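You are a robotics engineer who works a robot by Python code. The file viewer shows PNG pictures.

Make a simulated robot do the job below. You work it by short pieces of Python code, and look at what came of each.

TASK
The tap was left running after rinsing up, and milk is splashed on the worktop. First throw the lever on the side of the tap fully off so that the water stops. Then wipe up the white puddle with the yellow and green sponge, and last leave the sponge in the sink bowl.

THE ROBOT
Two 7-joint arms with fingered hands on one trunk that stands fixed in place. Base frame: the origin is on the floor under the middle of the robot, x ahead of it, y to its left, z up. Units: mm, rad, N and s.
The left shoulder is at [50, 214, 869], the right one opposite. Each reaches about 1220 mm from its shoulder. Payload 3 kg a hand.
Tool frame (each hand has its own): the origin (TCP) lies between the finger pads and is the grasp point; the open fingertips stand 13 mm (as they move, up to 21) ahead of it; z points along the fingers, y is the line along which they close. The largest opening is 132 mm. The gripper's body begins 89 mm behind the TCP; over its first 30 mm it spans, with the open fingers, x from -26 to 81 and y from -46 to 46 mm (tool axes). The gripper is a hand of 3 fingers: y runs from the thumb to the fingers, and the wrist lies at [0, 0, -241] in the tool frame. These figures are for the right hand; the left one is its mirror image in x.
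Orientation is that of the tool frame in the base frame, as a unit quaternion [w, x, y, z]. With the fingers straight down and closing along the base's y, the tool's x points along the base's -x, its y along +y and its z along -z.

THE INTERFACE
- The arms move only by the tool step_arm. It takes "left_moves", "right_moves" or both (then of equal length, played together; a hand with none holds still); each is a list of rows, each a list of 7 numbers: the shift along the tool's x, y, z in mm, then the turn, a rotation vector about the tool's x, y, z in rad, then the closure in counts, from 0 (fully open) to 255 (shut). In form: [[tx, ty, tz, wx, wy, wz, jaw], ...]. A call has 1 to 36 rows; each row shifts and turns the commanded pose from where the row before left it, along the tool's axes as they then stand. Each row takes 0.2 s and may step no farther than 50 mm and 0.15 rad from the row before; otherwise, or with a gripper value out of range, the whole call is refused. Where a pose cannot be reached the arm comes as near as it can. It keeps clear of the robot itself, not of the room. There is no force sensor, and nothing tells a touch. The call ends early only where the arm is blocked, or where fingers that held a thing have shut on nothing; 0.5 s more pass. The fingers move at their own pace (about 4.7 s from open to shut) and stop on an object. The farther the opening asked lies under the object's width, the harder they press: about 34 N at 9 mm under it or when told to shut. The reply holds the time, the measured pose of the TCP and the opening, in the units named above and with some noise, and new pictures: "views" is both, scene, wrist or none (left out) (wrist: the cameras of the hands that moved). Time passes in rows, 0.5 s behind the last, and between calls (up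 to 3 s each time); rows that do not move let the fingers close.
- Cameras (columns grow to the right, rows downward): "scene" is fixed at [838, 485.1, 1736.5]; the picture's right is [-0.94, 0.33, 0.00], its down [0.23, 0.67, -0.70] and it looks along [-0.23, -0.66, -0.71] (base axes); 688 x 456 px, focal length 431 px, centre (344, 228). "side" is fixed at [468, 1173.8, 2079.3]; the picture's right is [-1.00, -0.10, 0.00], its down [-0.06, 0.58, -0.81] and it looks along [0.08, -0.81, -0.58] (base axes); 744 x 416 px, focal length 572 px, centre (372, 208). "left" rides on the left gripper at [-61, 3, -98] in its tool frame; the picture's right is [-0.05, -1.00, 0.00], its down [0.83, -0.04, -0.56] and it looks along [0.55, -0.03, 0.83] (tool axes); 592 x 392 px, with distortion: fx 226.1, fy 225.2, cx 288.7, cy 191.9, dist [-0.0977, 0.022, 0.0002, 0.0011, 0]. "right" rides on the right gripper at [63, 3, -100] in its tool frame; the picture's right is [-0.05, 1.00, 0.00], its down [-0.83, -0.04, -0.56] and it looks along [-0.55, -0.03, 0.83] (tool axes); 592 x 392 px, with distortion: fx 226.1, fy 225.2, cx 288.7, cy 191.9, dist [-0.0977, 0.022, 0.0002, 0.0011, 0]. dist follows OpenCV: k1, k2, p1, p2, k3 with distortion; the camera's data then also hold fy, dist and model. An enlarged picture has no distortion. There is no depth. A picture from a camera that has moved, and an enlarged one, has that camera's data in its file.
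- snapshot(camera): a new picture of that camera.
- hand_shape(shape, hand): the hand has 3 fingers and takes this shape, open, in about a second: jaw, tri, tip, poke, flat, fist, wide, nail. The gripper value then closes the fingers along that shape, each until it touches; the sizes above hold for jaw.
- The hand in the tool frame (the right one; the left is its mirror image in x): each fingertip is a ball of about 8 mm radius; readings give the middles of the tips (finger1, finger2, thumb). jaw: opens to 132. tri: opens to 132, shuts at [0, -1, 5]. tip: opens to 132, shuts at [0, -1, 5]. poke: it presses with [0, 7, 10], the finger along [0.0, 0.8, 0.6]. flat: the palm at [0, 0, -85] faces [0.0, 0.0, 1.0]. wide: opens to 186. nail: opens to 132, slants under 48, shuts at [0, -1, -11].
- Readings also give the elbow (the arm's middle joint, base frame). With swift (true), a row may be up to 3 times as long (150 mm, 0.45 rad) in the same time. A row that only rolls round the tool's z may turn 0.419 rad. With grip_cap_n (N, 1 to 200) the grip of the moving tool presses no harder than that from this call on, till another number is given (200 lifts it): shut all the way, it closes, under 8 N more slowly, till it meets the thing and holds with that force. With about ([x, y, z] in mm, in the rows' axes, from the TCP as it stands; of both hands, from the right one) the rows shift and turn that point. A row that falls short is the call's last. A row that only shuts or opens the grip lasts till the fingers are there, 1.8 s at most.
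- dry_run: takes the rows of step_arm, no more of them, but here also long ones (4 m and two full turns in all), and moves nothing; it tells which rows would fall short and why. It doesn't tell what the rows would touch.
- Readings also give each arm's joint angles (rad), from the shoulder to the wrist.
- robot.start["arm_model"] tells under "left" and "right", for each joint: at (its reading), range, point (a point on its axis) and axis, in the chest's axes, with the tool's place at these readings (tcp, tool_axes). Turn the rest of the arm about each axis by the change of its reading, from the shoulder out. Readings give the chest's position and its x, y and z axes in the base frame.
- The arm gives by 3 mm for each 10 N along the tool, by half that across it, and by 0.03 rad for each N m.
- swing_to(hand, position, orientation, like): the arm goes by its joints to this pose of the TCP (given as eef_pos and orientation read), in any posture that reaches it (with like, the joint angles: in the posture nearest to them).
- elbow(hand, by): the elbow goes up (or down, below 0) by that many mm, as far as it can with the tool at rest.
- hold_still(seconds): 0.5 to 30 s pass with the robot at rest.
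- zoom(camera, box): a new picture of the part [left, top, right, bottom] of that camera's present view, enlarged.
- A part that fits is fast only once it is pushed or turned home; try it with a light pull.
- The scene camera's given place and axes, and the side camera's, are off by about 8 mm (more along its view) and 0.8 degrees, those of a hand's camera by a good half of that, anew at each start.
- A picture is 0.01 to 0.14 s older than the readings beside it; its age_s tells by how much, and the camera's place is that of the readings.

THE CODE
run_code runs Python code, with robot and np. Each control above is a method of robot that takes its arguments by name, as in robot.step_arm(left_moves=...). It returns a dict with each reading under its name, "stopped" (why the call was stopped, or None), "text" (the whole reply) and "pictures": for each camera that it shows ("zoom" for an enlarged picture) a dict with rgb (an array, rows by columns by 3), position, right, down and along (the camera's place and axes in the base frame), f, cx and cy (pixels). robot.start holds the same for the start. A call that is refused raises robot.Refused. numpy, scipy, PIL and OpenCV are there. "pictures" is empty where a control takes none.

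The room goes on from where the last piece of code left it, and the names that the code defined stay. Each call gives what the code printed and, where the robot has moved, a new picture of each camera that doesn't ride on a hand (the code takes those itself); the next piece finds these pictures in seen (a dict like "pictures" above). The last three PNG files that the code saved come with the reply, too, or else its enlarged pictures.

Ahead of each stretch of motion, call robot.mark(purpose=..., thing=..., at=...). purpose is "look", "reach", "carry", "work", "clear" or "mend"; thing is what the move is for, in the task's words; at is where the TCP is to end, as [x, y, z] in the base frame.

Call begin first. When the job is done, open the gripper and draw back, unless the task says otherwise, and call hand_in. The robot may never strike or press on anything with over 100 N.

Request:
begin()

```text
The code runs in /workdir/runs/start0.
t: 0.0
left_eef_pos: [435.2, -17.1, 1243.4]
left_orientation: [0.0, 0.229, 0.973, 0.0]
left_finger_gap: 132.1
left_shape: jaw
left_fingertips: [[-12.3, 73.9, 4.5], [12.0, 74.1, 5.6], [-0.1, -75.5, 4.3]]
left_joint angles: [-0.485, 0.07, -0.026, 0.23, 0.056, 0.67, 1.627]
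left_elbow: [219.2, 107.6, 1502.4]
right_eef_pos: [352.4, -400.6, 1228.8]
right_orientation: [-0.001, 0.229, 0.973, 0.0]
right_finger_gap: 131.8
right_shape: jaw
right_fingertips: [[12.1, 74.0, 4.9], [-12.2, 74.4, 5.3], [0.6, -75.3, 4.2]]
right_joint angles: [0.506, -0.021, 0.024, 0.332, -0.052, 0.627, -1.625]
right_elbow: [135.5, -276.4, 1515.2]
chest position: [0.2, -0.5, 954.2]
chest axes: [[1.0, 0.0, 0.0], [0.0, 1.0, 0.0], [0.0, 0.0, 1.0]]
at 0 s; pictures: scene, side
```

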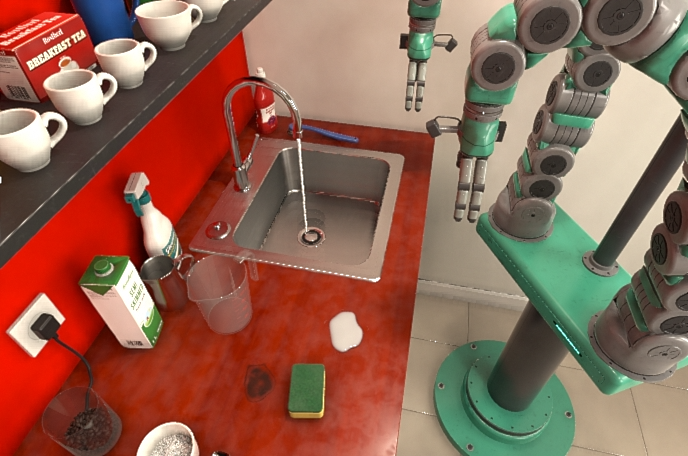

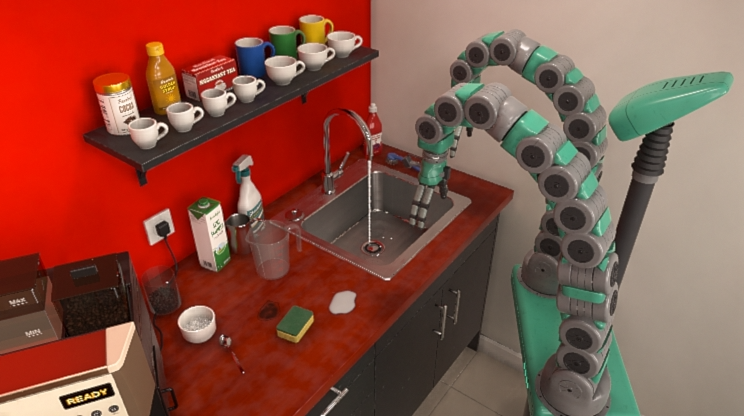

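```python
from PIL import Image
import json
print(robot.start.keys())
print(robot.start['arm_model'])
for k,p in robot.start['pictures'].items():
    print(k,{a:b for a,b in p.items() if a!='rgb'})
z1=robot.zoom(camera='scene',box=[205,65,335,215])
z2=robot.zoom(camera='side',box=[300,95,410,215])
print(z1['text'])
for z in (z1,z2):
    p=z['pictures']['zoom'];print(p['rgb'].shape,{a:b for a,b in p.items() if a!='rgb'})
```

```text
dict_keys(['stopped', 'text', 't', 'left_eef_pos', 'left_orientation', 'left_finger_gap', 'left_shape', 'left_fingertips', 'left_joint angles', 'left_elbow', 'right_eef_pos', 'right_orientation', 'right_finger_gap', 'right_shape', 'right_fingertips', 'right_joint angles', 'right_elbow', 'chest position', 'chest axes', 'pictures', 'arm_model'])
{'left': {'at': [-0.4852, 0.06912, -0.02566, 0.23091, 0.0555, 0.67003, 1.627], 'range': [[-2.46091, 2.46091], [-0.41888, 0.64577], [-0.62832, 0.62832], [-0.29671, 0.64577], [-2.86234, 2.86234], [-0.68068, 0.68068], [-3.00197, 3.00197]], 'point': [[50.0, 213.7, -85.0], [63.9, 206.4, 150.6], [90.6, 190.2, 298.9], [220.2, 105.8, 547.8], [279.7, 71.8, 580.0], [436.0, -17.6, 531.0], [436.0, -17.6, 471.0]], 'axis': [[0.0, 0.0, 1.0], [1.3992, 2.6537, 0.0], [-1.7312, 0.9128, 0.4119], [1.9005, 3.5139, 0.2009], [-0.7858, 0.4493, -0.4251], [1.4891, 2.6043, 0.0], [0.0002, -0.0001, 1.0]], 'slides': [False, False, False, False, False, False, False], 'tcp': [436.0, -17.6, 289.7], 'tool_axes': [[-0.8946, 0.4468, 0.0002], [0.4468, 0.8946, 0.0], [-0.0002, 0.0001, -1.0]]}, 'right': {'at': [0.50545, -0.02182, 0.02513, 0.33231, -0.05253, 0.62588, -1.6256], 'range': [[-2.46091, 2.46091], [-0.41888, 0.64577], [-0.62832, 0.62832], [-0.29671, 0.64577], [-2.86234, 2.86234], [-0.68068, 0.68068], [-3.00197, 3.00197]], 'point': [[50.0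, -213.8, -85.0], [45.7, -211.4, 151.4], [36.1, -208.2, 302.6], [133.8, -276.5, 558.7], [196.5, -312.3, 581.6], [351.8, -400.8, 516.2], [351.8, -400.7, 456.2]], 'axis': [[0.0, 0.0, -1.0], [1.4525, 2.6249, 0.0], [1.7462, -0.9663, 0.1307], [1.9228, 3.5018, 0.2003], [0.8283, -0.472, 0.3019], [1.4854, 2.6065, 0.0003], [-0.0001, 0.0002, -1.0]], 'slides': [False, False, False, False, False, False, False], 'tcp': [351.8, -400.7, 274.8], 'tool_axes': [[-0.8946, 0.4468, 0.0002], [0.4468, 0.8946, 0.0001], [-0.0001, 0.0002, -1.0]]}}
scene {'position': array([ 838. ,  485.1, 1736.5]), 'right': array([-0.9445,  0.3285,  0.    ]), 'down': array([ 0.2341,  0.6731, -0.7015]), 'along': array([-0.2305, -0.6626, -0.7127]), 'f': 430.7, 'cx': 344.0, 'cy': 228.0, 'age_s': 0.018}
right {'position': array([ 296.5, -369.7, 1328.3]), 'right': array([ 4.925e-01,  8.703e-01, -2.000e-04]), 'down': array([ 0.7232, -0.4091,  0.5565]), 'along': array([ 0.4842, -0.2743, -0.8309]), 'f': 226.1, 'cx': 288.7, 'cy': 191.9, 'fy': 225.2, 'dist': array([-0.0977,  0.022 ,  0.0002,  0.0011,  0.    ]), 'model': 'radial', 'age_s': 0.018}
left {'position': array([ 490.4,  -43.3, 1341.2]), 'right': array([-0.3992, -0.9168, -0.    ]), 'down': array([-0.7624,  0.3319,  0.5555]), 'along': array([-0.5093,  0.2218, -0.8315]), 'f': 226.1, 'cx': 288.7, 'cy': 191.9, 'fy': 225.2, 'dist': array([-0.0977,  0.022 ,  0.0002,  0.0011,  0.    ]), 'model': 'radial', 'age_s': 0.035}
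side {'position': array([ 468. , 1173.8, 2079.3]), 'right': array([-0.9953, -0.0972,  0.    ]), 'down': array([-0.0567,  0.5807, -0.8122]), 'along': array([ 0.079 , -0.8083, -0.5834]), 'f': 571.5, 'cx': 372.0, 'cy': 208.0, 'age_s': 0.031}
3.04 times; it has an f, cx and cy of its own
(456, 688, 3) {'position': array([ 838. ,  485.1, 1736.5]), 'right': array([-0.9445,  0.3285,  0.    ]), 'down': array([ 0.2341,  0.6731, -0.7015]), 'along': array([-0.2305, -0.6626, -0.7127]), 'f': 1309.5, 'cx': 569.0, 'cy': 495.5, 'age_s': 0.018}
(416, 744, 3) {'position': array([ 468. , 1173.8, 2079.3]), 'right': array([-0.9953, -0.0972,  0.    ]), 'down': array([-0.0567,  0.5807, -0.8122]), 'along': array([ 0.079 , -0.8083, -0.5834]), 'f': 1981.1, 'cx': 430.9, 'cy': 391.7, 'age_s': 0.031}
at 0 s; pictures: 002_zoom.png, 003_zoom.png
```

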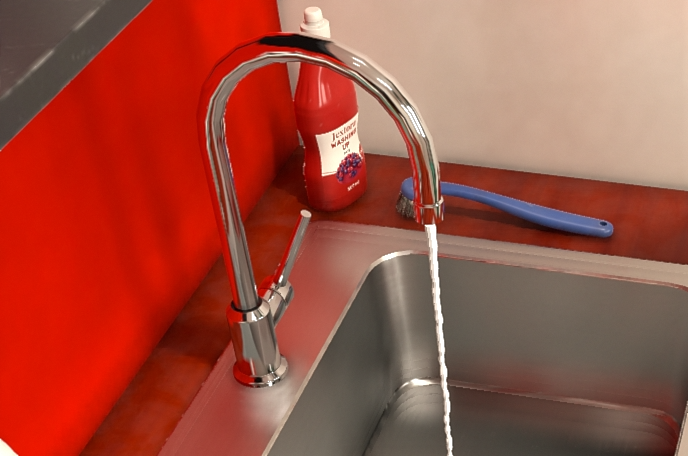

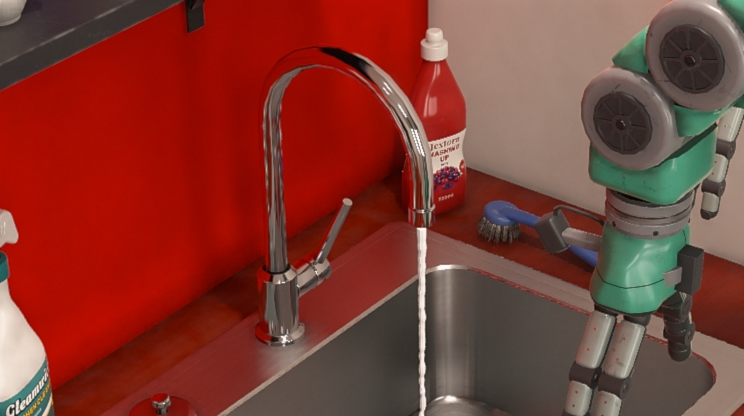

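```python
za=robot.zoom(camera='scene',box=[195,122,305,198])['pictures']['zoom']
zb=robot.zoom(camera='side',box=[280,138,400,206])['pictures']['zoom']
Image.fromarray(za['rgb']).resize((1376,912),Image.LANCZOS).save('a.png')
Image.fromarray(zb['rgb']).resize((1488,832),Image.LANCZOS).save('b.png')
L=robot.start['pictures']['left'];R=robot.start['pictures']['right']
Image.fromarray(np.vstack([L['rgb'],R['rgb']])).resize((1184,1568),Image.LANCZOS).save('c.png')
```

```text
at 0 s; pictures: a.png, b.png, c.png
```

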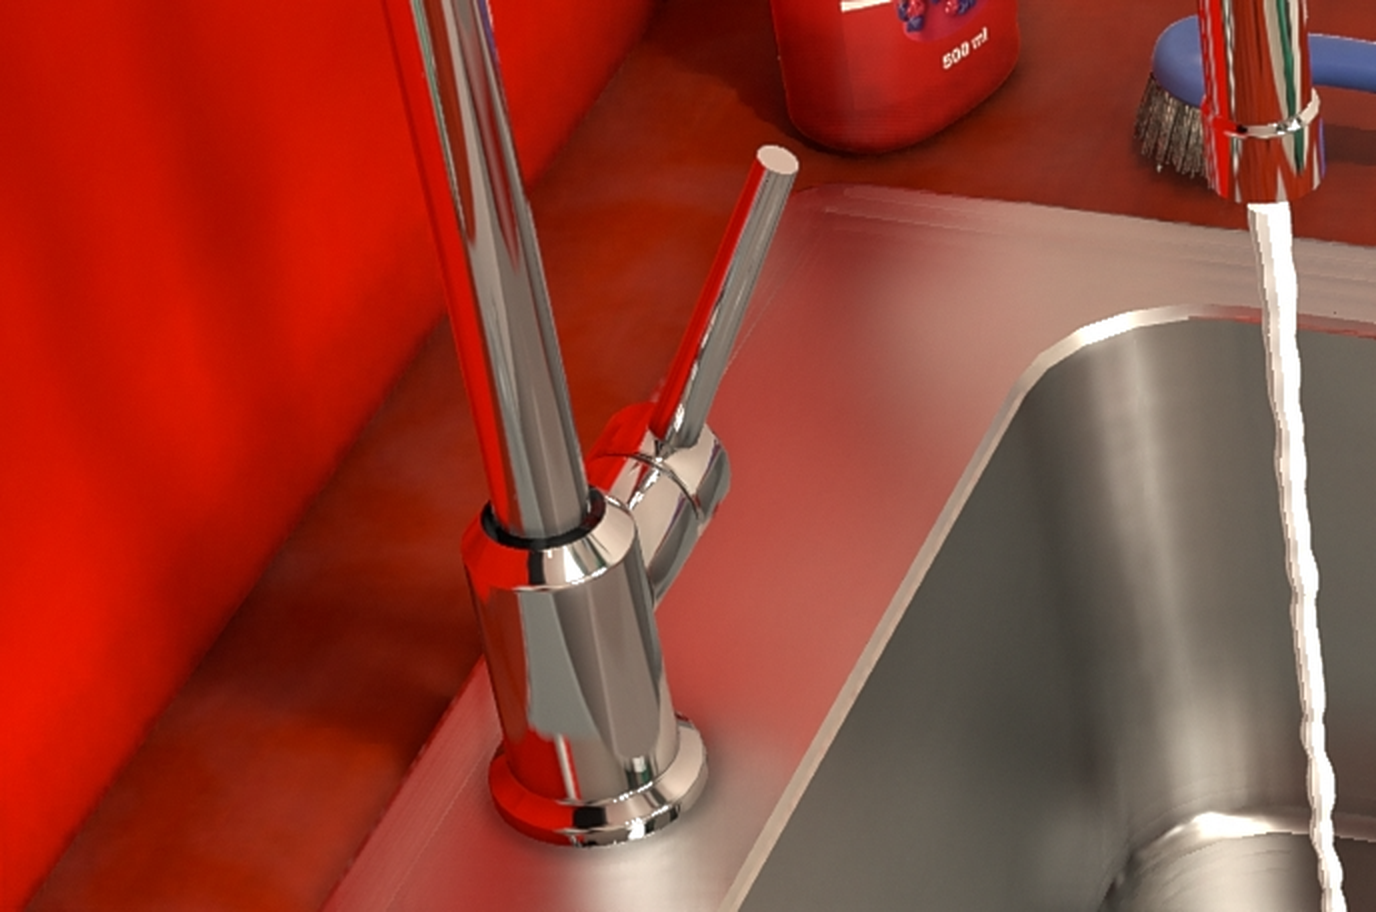

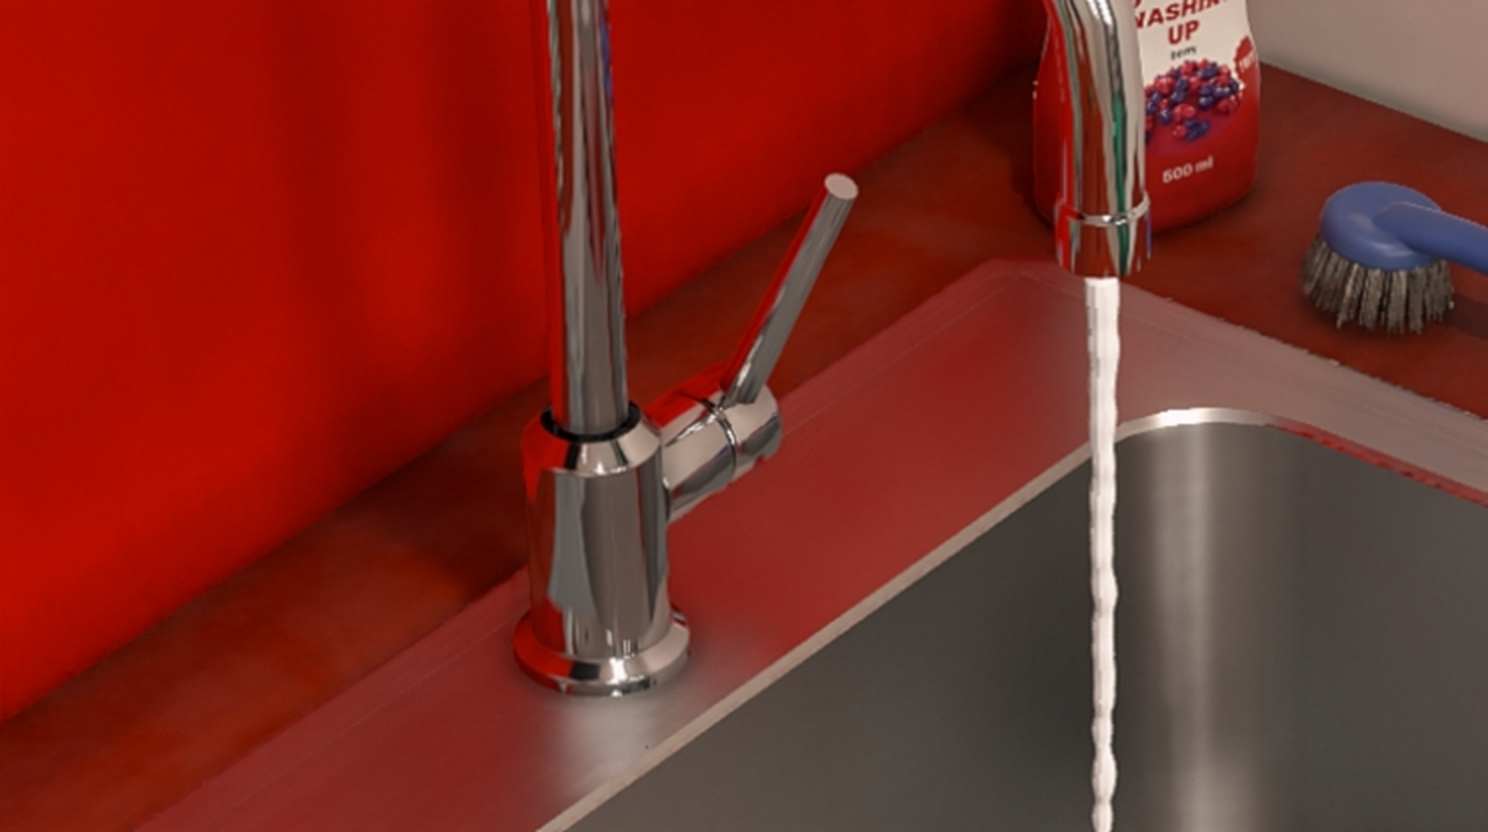

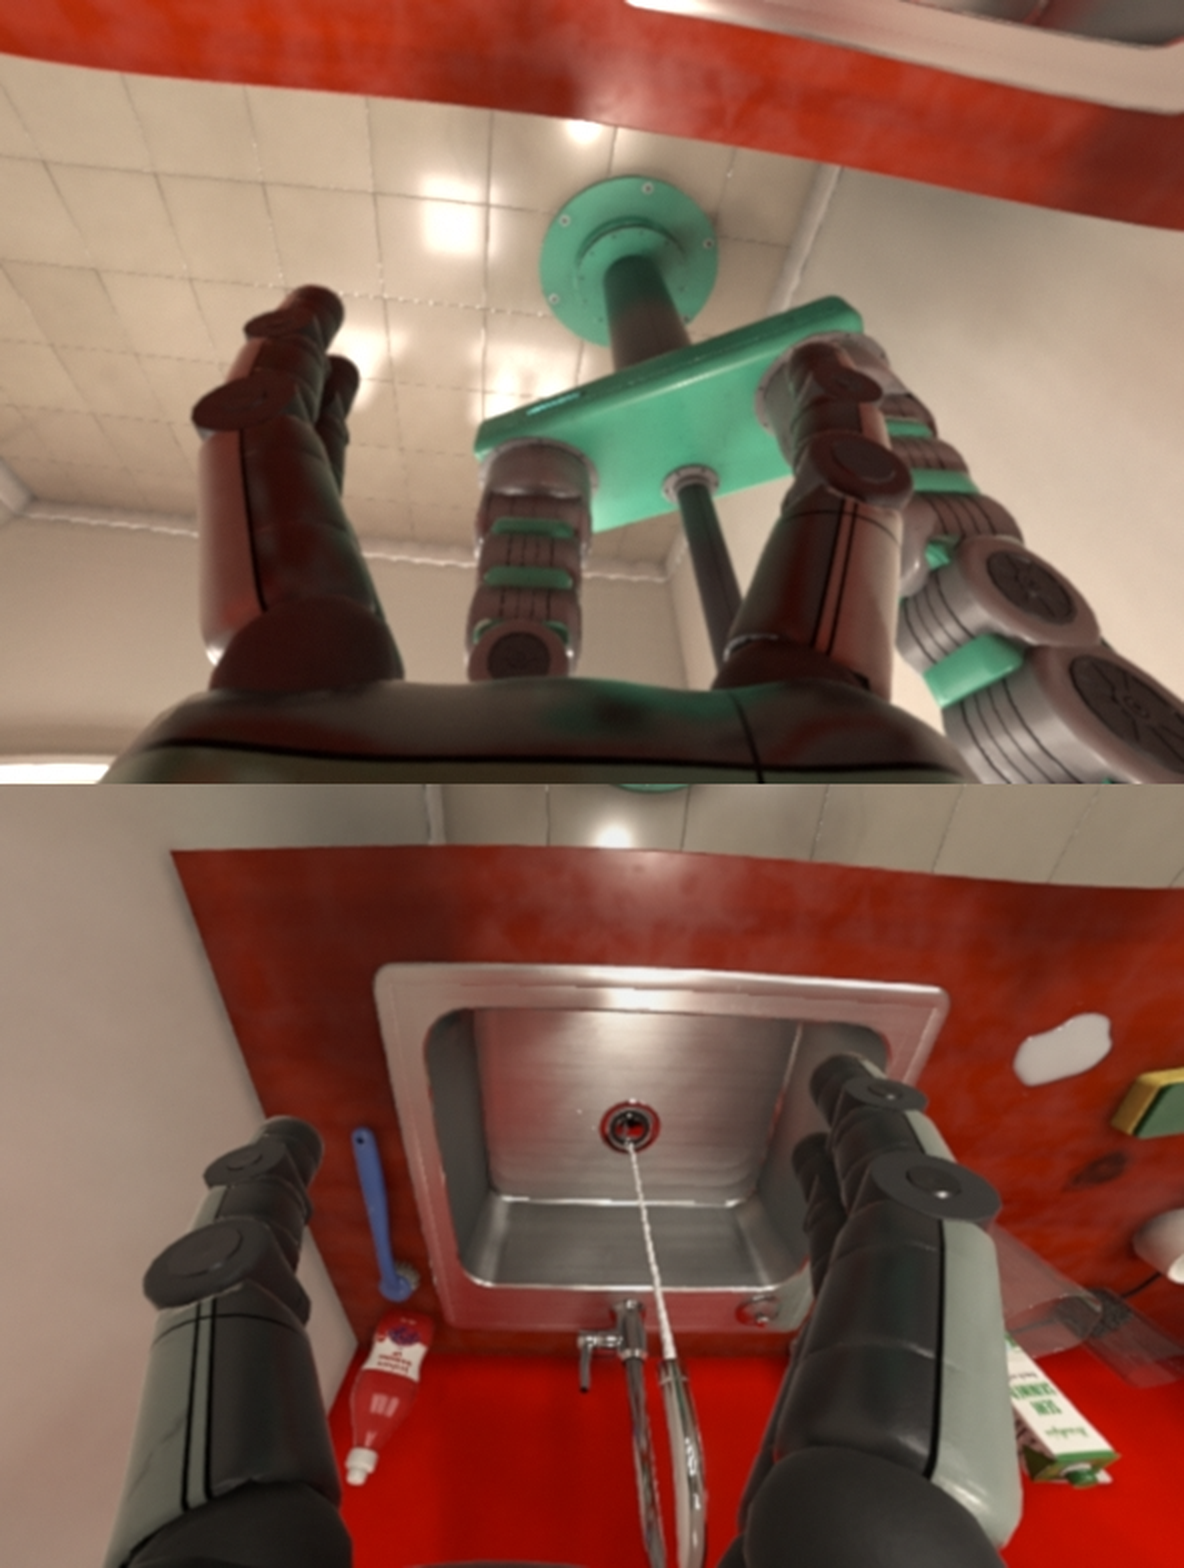

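```python
zc=robot.zoom(camera='right',box=[262,246,362,316])['pictures']['zoom']
zd=robot.zoom(camera='right',box=[440,90,592,220])['pictures']['zoom']
for n,z in (('a',zc),('b',zd)):
    print({a:b for a,b in z.items() if a!='rgb'},z['rgb'].shape)
    Image.fromarray(z['rgb']).resize((z['rgb'].shape[1]*2,z['rgb'].shape[0]*2),Image.LANCZOS).save(n+'.png')
```

```text
{'position': array([ 296.5, -369.7, 1328.3]), 'right': array([ 4.925e-01,  8.703e-01, -2.000e-04]), 'down': array([ 0.7232, -0.4091,  0.5565]), 'along': array([ 0.4842, -0.2743, -0.8309]), 'f': 1185.8, 'cx': 168.8, 'cy': -286.6, 'age_s': 0.018} (393, 592, 3)
{'position': array([ 296.5, -369.7, 1328.3]), 'right': array([ 4.925e-01,  8.703e-01, -2.000e-04]), 'down': array([ 0.7232, -0.4091,  0.5565]), 'along': array([ 0.4842, -0.2743, -0.8309]), 'f': 608.9, 'cx': -335.3, 'cy': 307.8, 'age_s': 0.018} (393, 592, 3)
at 0 s; pictures: a.png, b.png
```

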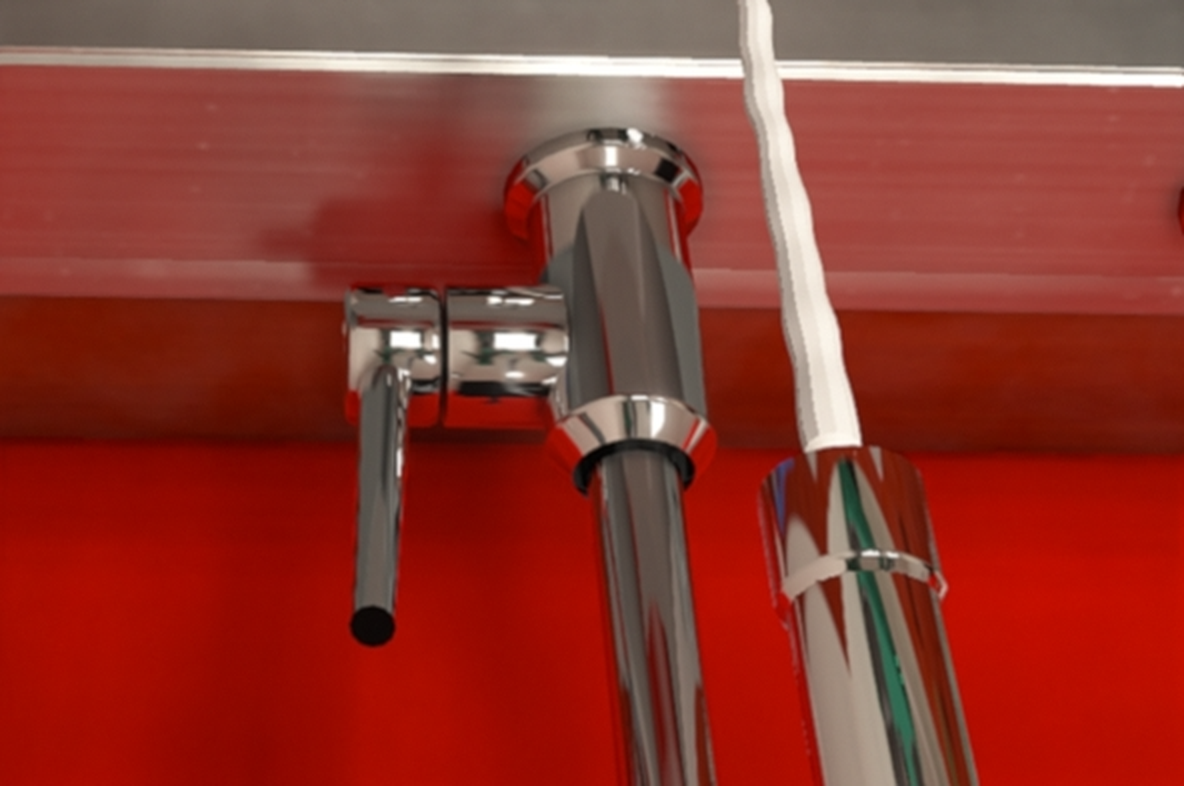

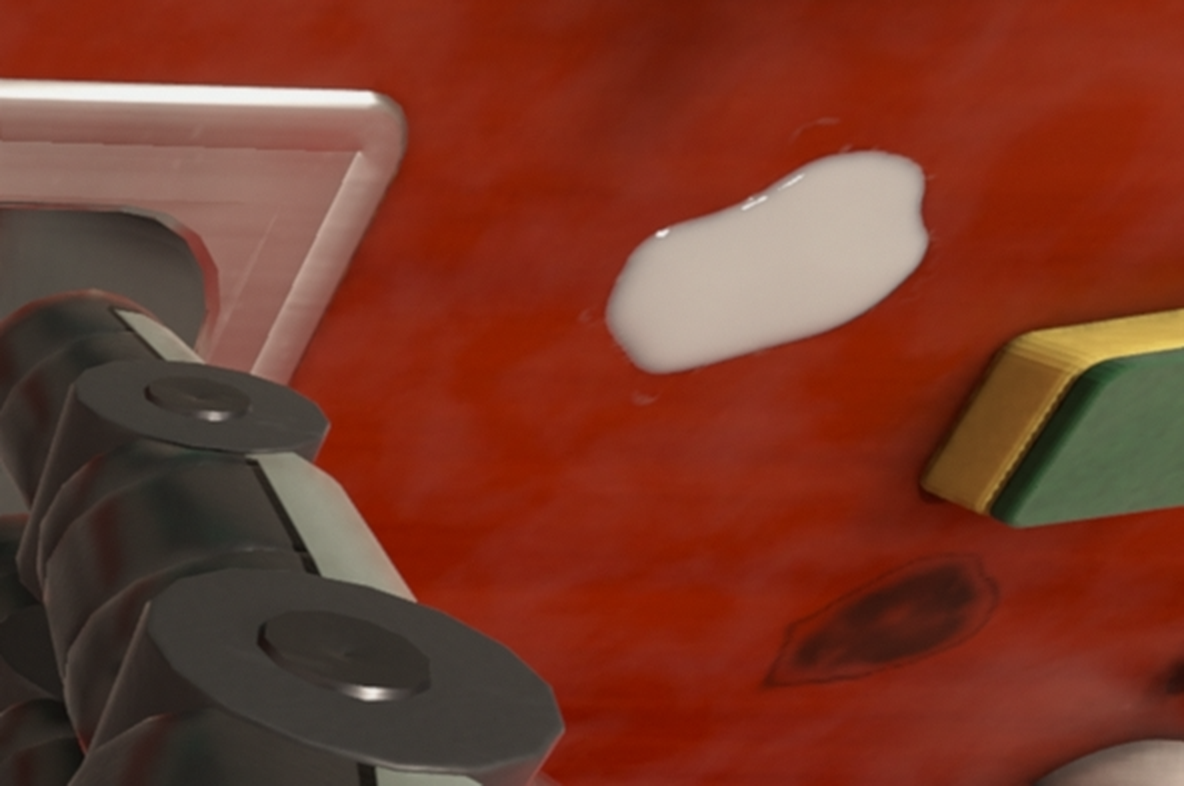

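```python
def ray(p,u,v,s=1.0):
    u=(u+0.5)/s-0.5 if s!=1 else u; v=(v+0.5)/s-0.5 if s!=1 else v
    if 'dist' in p and p.get('dist') is not None:
        import cv2
        K=np.array([[p['f'],0,p['cx']],[0,p['fy'],p['cy']],[0,0,1.]])
        x,y=cv2.undistortPoints(np.array([[[u,v]]],float),K,np.array(p['dist']))[0,0]
    else:
        x=(u-p['cx'])/p['f'];y=(v-p['cy'])/p['f']
    d=np.array(p['along'])+x*np.array(p['right'])+y*np.array(p['down'])
    return np.array(p['position'],float),d/np.linalg.norm(d)
def tri(*rays):
    A=np.zeros((3,3));b=np.zeros(3)
    for o,d in rays:
        M=np.eye(3)-np.outer(d,d);A+=M;b+=M@o
    x=np.linalg.solve(A,b)
    return x.round(1),[round(float(np.linalg.norm(np.cross(x-o,d))),1) for o,d in rays]
def onz(r,z):
    o,d=r;return o+d*(z-o[2])/d[2]
def proj(p,X):
    q=np.array(X,float)-p['position'];a=q@p['along']
    x=q@p['right']/a;y=q@p['down']/a
    if p.get('dist') is not None:
        k1,k2,p1,p2,k3=p['dist'];r2=x*x+y*y;g=1+k1*r2+k2*r2*r2
        x,y=x*g+2*p1*x*y+p2*(r2+2*x*x),y*g+p1*(r2+2*y*y)+2*p2*x*y
        return np.array([p['cx']+p['f']*x,p['cy']+p['fy']*y])
    return np.array([p['cx']+p['f']*x,p['cy']+p['f']*y])
def save(z,n,s=2):
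    Image.fromarray(z['rgb']).resize((z['rgb'].shape[1]*s,z['rgb'].shape[0]*s),Image.LANCZOS).save(n+'.png')
np.set_printoptions(suppress=True,precision=3,linewidth=150)
print('tip',tri(ray(za,777,160,2),ray(zb,841,187,2),ray(zc,372,625,2)), tri(ray(za,777,160,2),ray(zb,841,187,2)))
print('root',tri(ray(za,674,437,2),ray(zb,739,394,2),ray(zc,385,378,2)))
print('spout',tri(ray(za,1266,178,2),ray(zb,1102,262,2),ray(zc,845,495,2)))
print('collar',tri(ray(za,543,515,2),ray(zb,590,420,2),ray(zc,634,470,2)))
print('base',tri(ray(za,598,780,2),ray(zb,602,652,2),ray(zc,603,195,2)))
ze=robot.zoom(camera='scene',box=[225,295,405,430])['pictures']['zoom']
zf=robot.zoom(camera='side',box=[245,265,400,352])['pictures']['zoom']
save(ze,'a');save(zf,'b')
```

```text
tip (array([ 728. , -601.7, 1042. ]), [4.7, 5.8, 9.7]) (array([ 726.6, -587. , 1045.5]), [1.4, 1.4])
root (array([ 763.5, -617.3,  957.5]), [4.5, 5.0, 8.5])
spout (array([ 638. , -466.9, 1101.7]), [4.7, 5.8, 10.1])
collar (array([ 800.8, -568. ,  977.3]), [4.0, 5.4, 8.7])
base (array([ 801.7, -568.6,  893.7]), [4.1, 5.4, 8.8])
at 0 s; pictures: a.png, b.png
```

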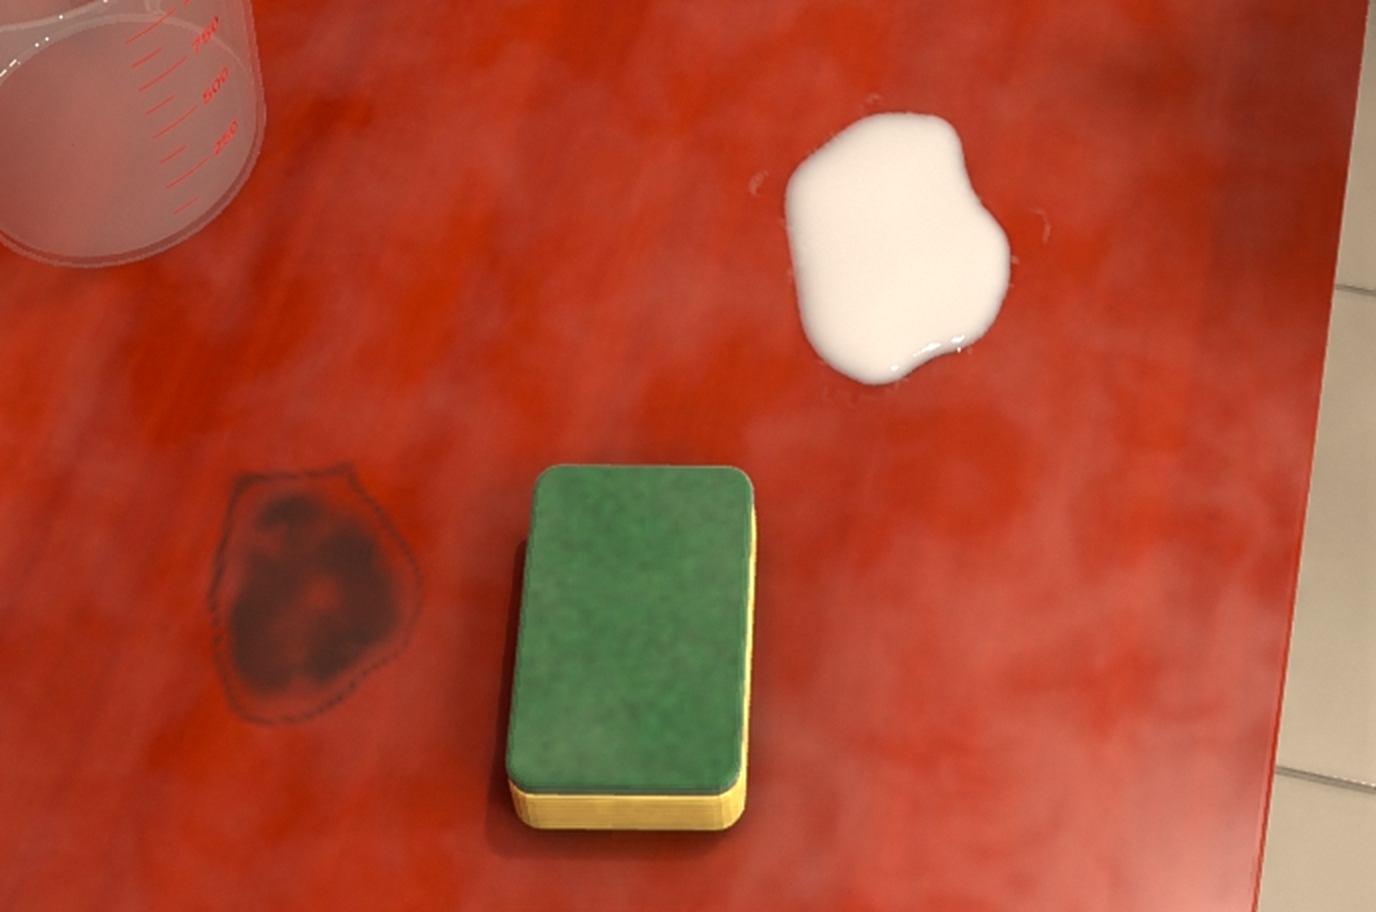

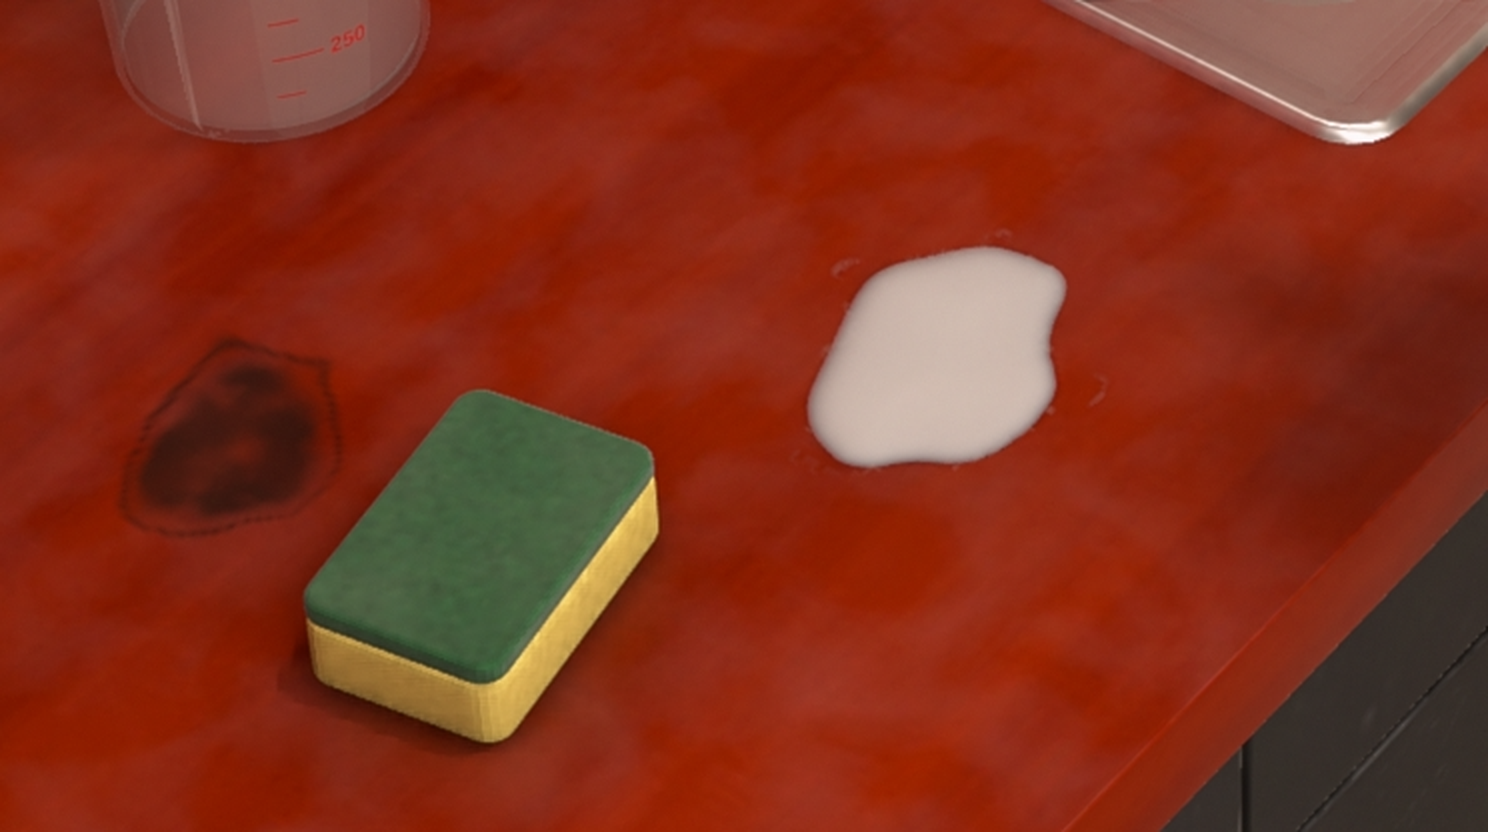

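```python
from scipy.spatial.transform import Rotation as Rot
def Rq(q): return Rot.from_quat([q[1],q[2],q[3],q[0]]).as_matrix()
S=robot.start
def tips(st,h):
    R=Rq(st[h+'_orientation']);return np.array(st[h+'_eef_pos'])+np.array(st[h+'_fingertips'])@R.T
from PIL import ImageDraw
def mark_save(z,n,pts,s=2,rad=None):
    im=Image.fromarray(z['rgb']).resize((z['rgb'].shape[1]*s,z['rgb'].shape[0]*s),Image.LANCZOS)
    d=ImageDraw.Draw(im)
    for X in pts:
        u,v=(proj(z,X)+0.5)*s-0.5
        r=3 if rad is None else rad*z['f']*s/((np.array(X)-z['position'])@z['along'])
        if r>0: d.ellipse([u-r,v-r,u+r,v+r],outline=(0,255,255))
    im.save(n+'.png')
P=np.vstack([tips(S,'left'),tips(S,'right')])
for c in ('scene','side'): print([proj(S['pictures'][c],X).round(1) for X in P])
zg=robot.zoom(camera='scene',box=[415,160,529,236])['pictures']['zoom']
zh=robot.zoom(camera='scene',box=[360,50,474,126])['pictures']['zoom']
zi=robot.zoom(camera='side',box=[360,130,520,235])['pictures']['zoom']
for n,z in zip('abc',(zg,zh,zi)):
    mark_save(z,n,P,rad=8);print([((proj(z,X)+.5)*2-.5).round(0) for X in P])
```

```text
[array([458.4, 209. ]), array([472.9, 210.8]), array([460.4, 157.2]), array([416.5, 101.6]), array([406.1, 101.2]), array([412.7,  72.1])]
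[array([412.2, 218.4]), array([420.9, 222. ]), array([443.7, 191. ]), array([452.1, 150.2]), array([444.7, 148.2]), array([469.2, 129. ])]
[array([525., 589.]), array([699., 611.]), array([549., -33.]), array([  23., -700.]), array([-102., -705.]), array([  -24., -1055.])]
[array([1185., 1909.]), array([1359., 1931.]), array([1209., 1287.]), array([683., 620.]), array([558., 615.]), array([636., 265.])]
[array([524., 701.]), array([593., 729.]), array([774., 484.]), array([840., 160.]), array([781., 145.]), array([976.,  -7.])]
at 0 s; pictures: a.png, b.png, c.png
```

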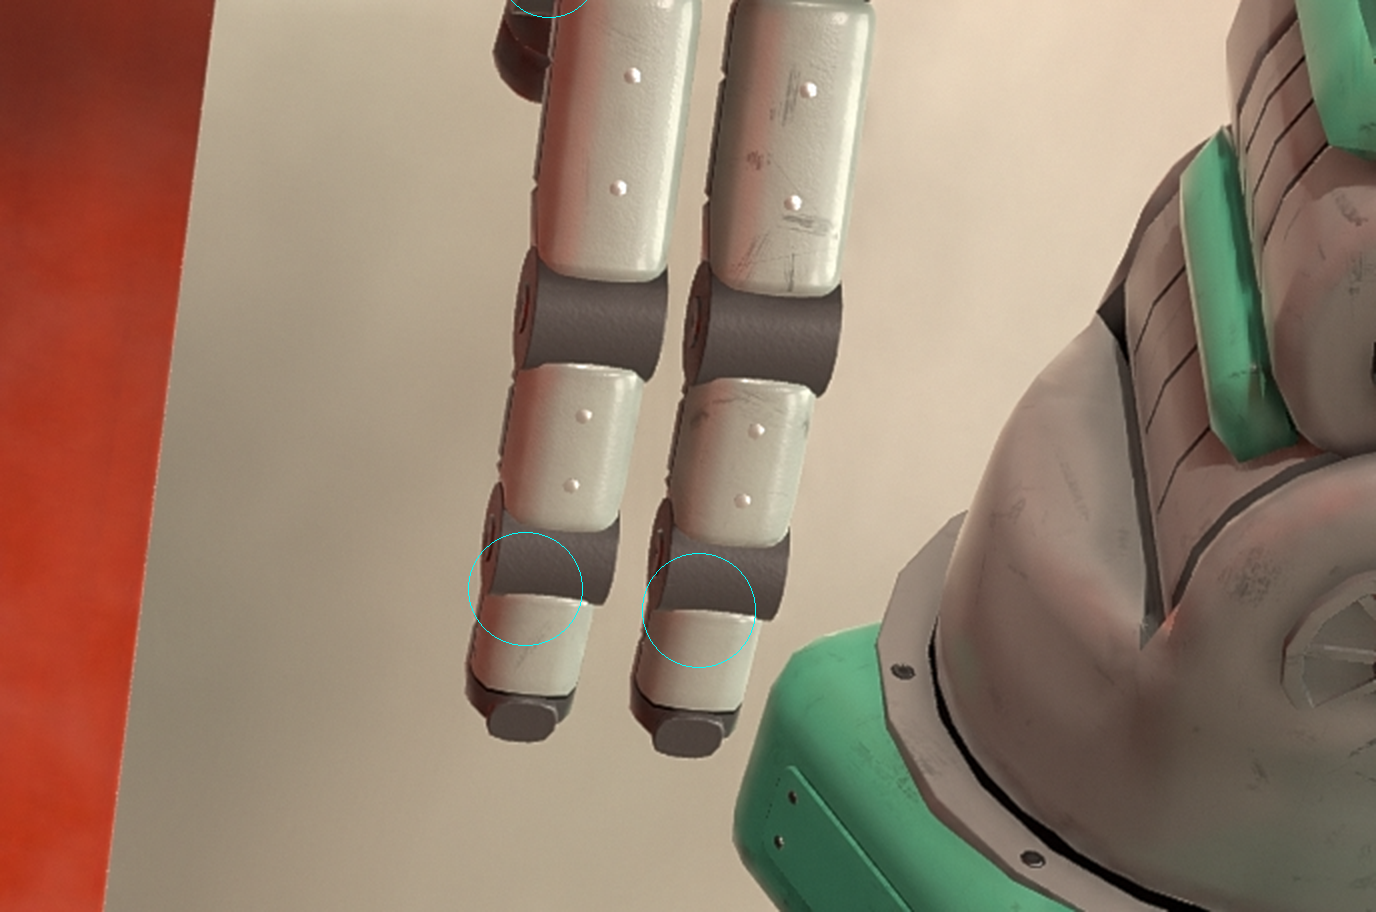

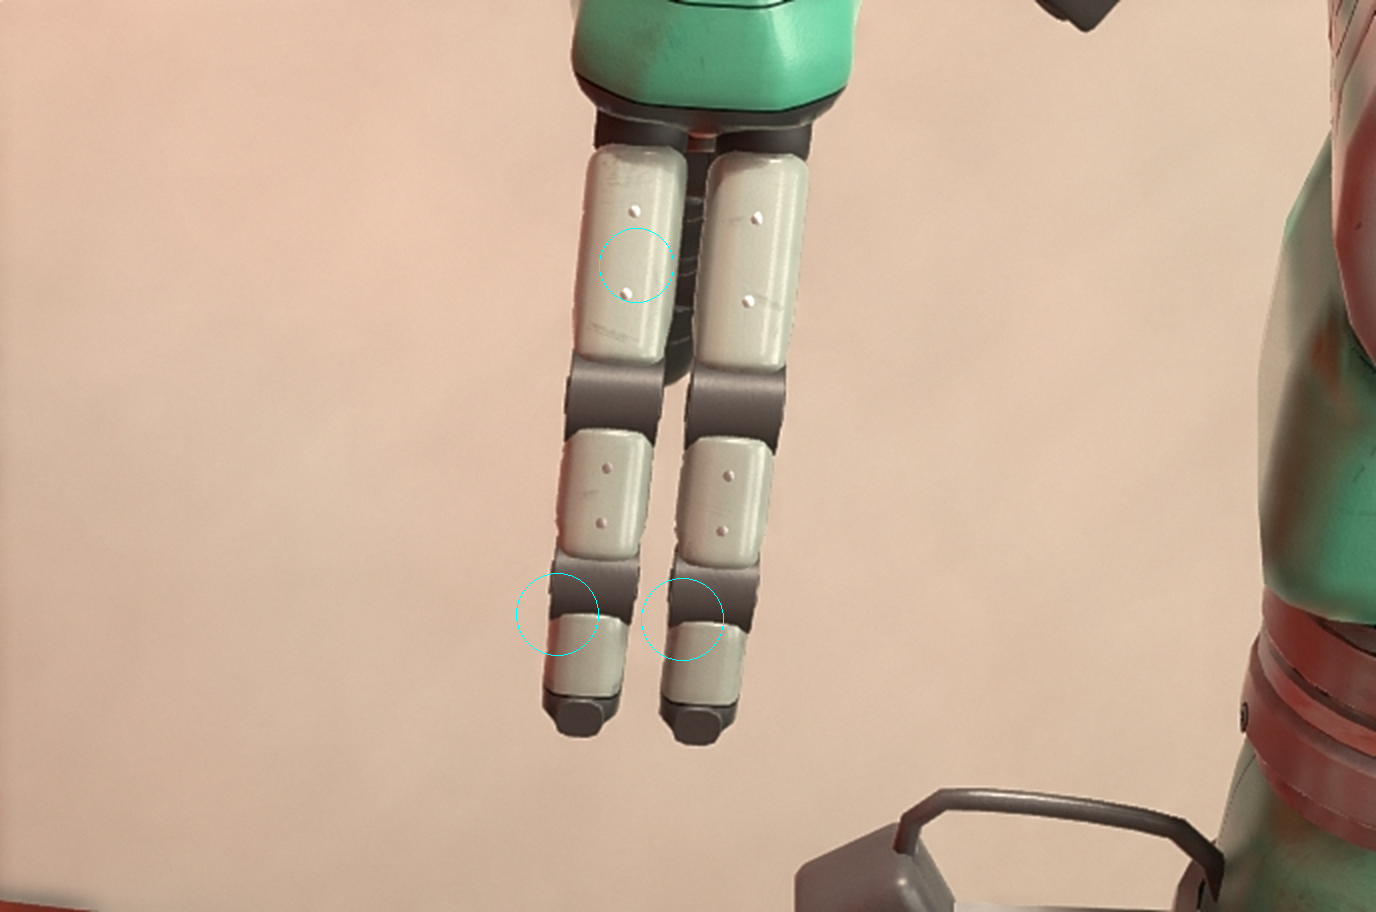

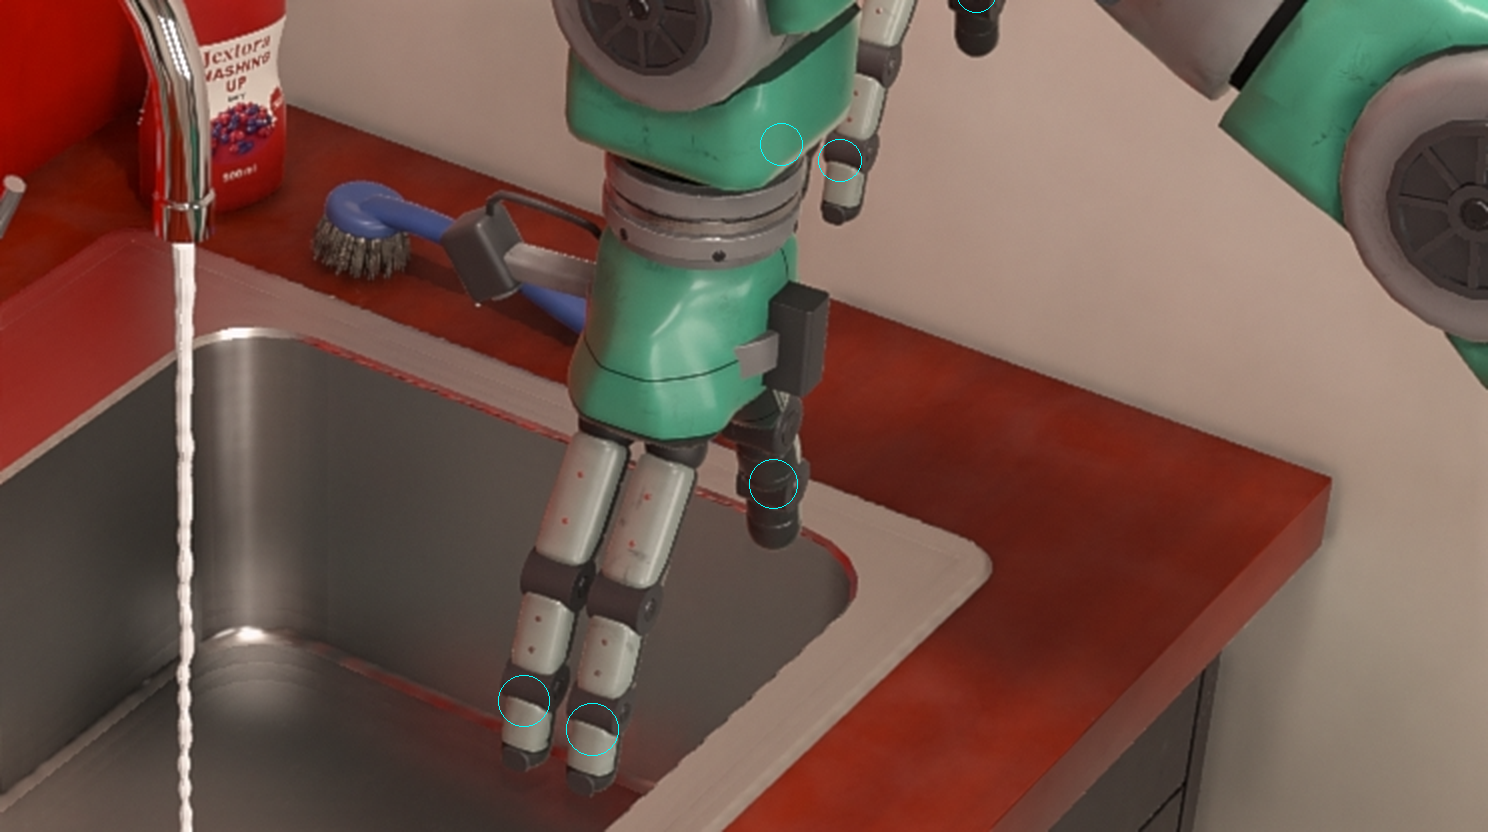

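```python
zj=robot.zoom(camera='right',box=[60,15,340,215])['pictures']['zoom']
zk=robot.zoom(camera='scene',box=[275,115,475,250])['pictures']['zoom']
zl=robot.zoom(camera='right',box=[360,110,510,210])['pictures']['zoom']
for n,z in zip('abc',(zj,zk,zl)):
    mark_save(z,n,P[3:],rad=8);print([((proj(z,X)+.5)*2-.5).round(0) for X in P[3:]])
```

```text
[array([1460.,  570.]), array([1414.,  707.]), array([471., 685.])]
[array([969., -90.]), array([899., -93.]), array([ 943., -289.])]
[array([525., 384.]), array([434., 657.]), array([-1448.,   614.])]
at 0 s; pictures: a.png, b.png, c.png
```

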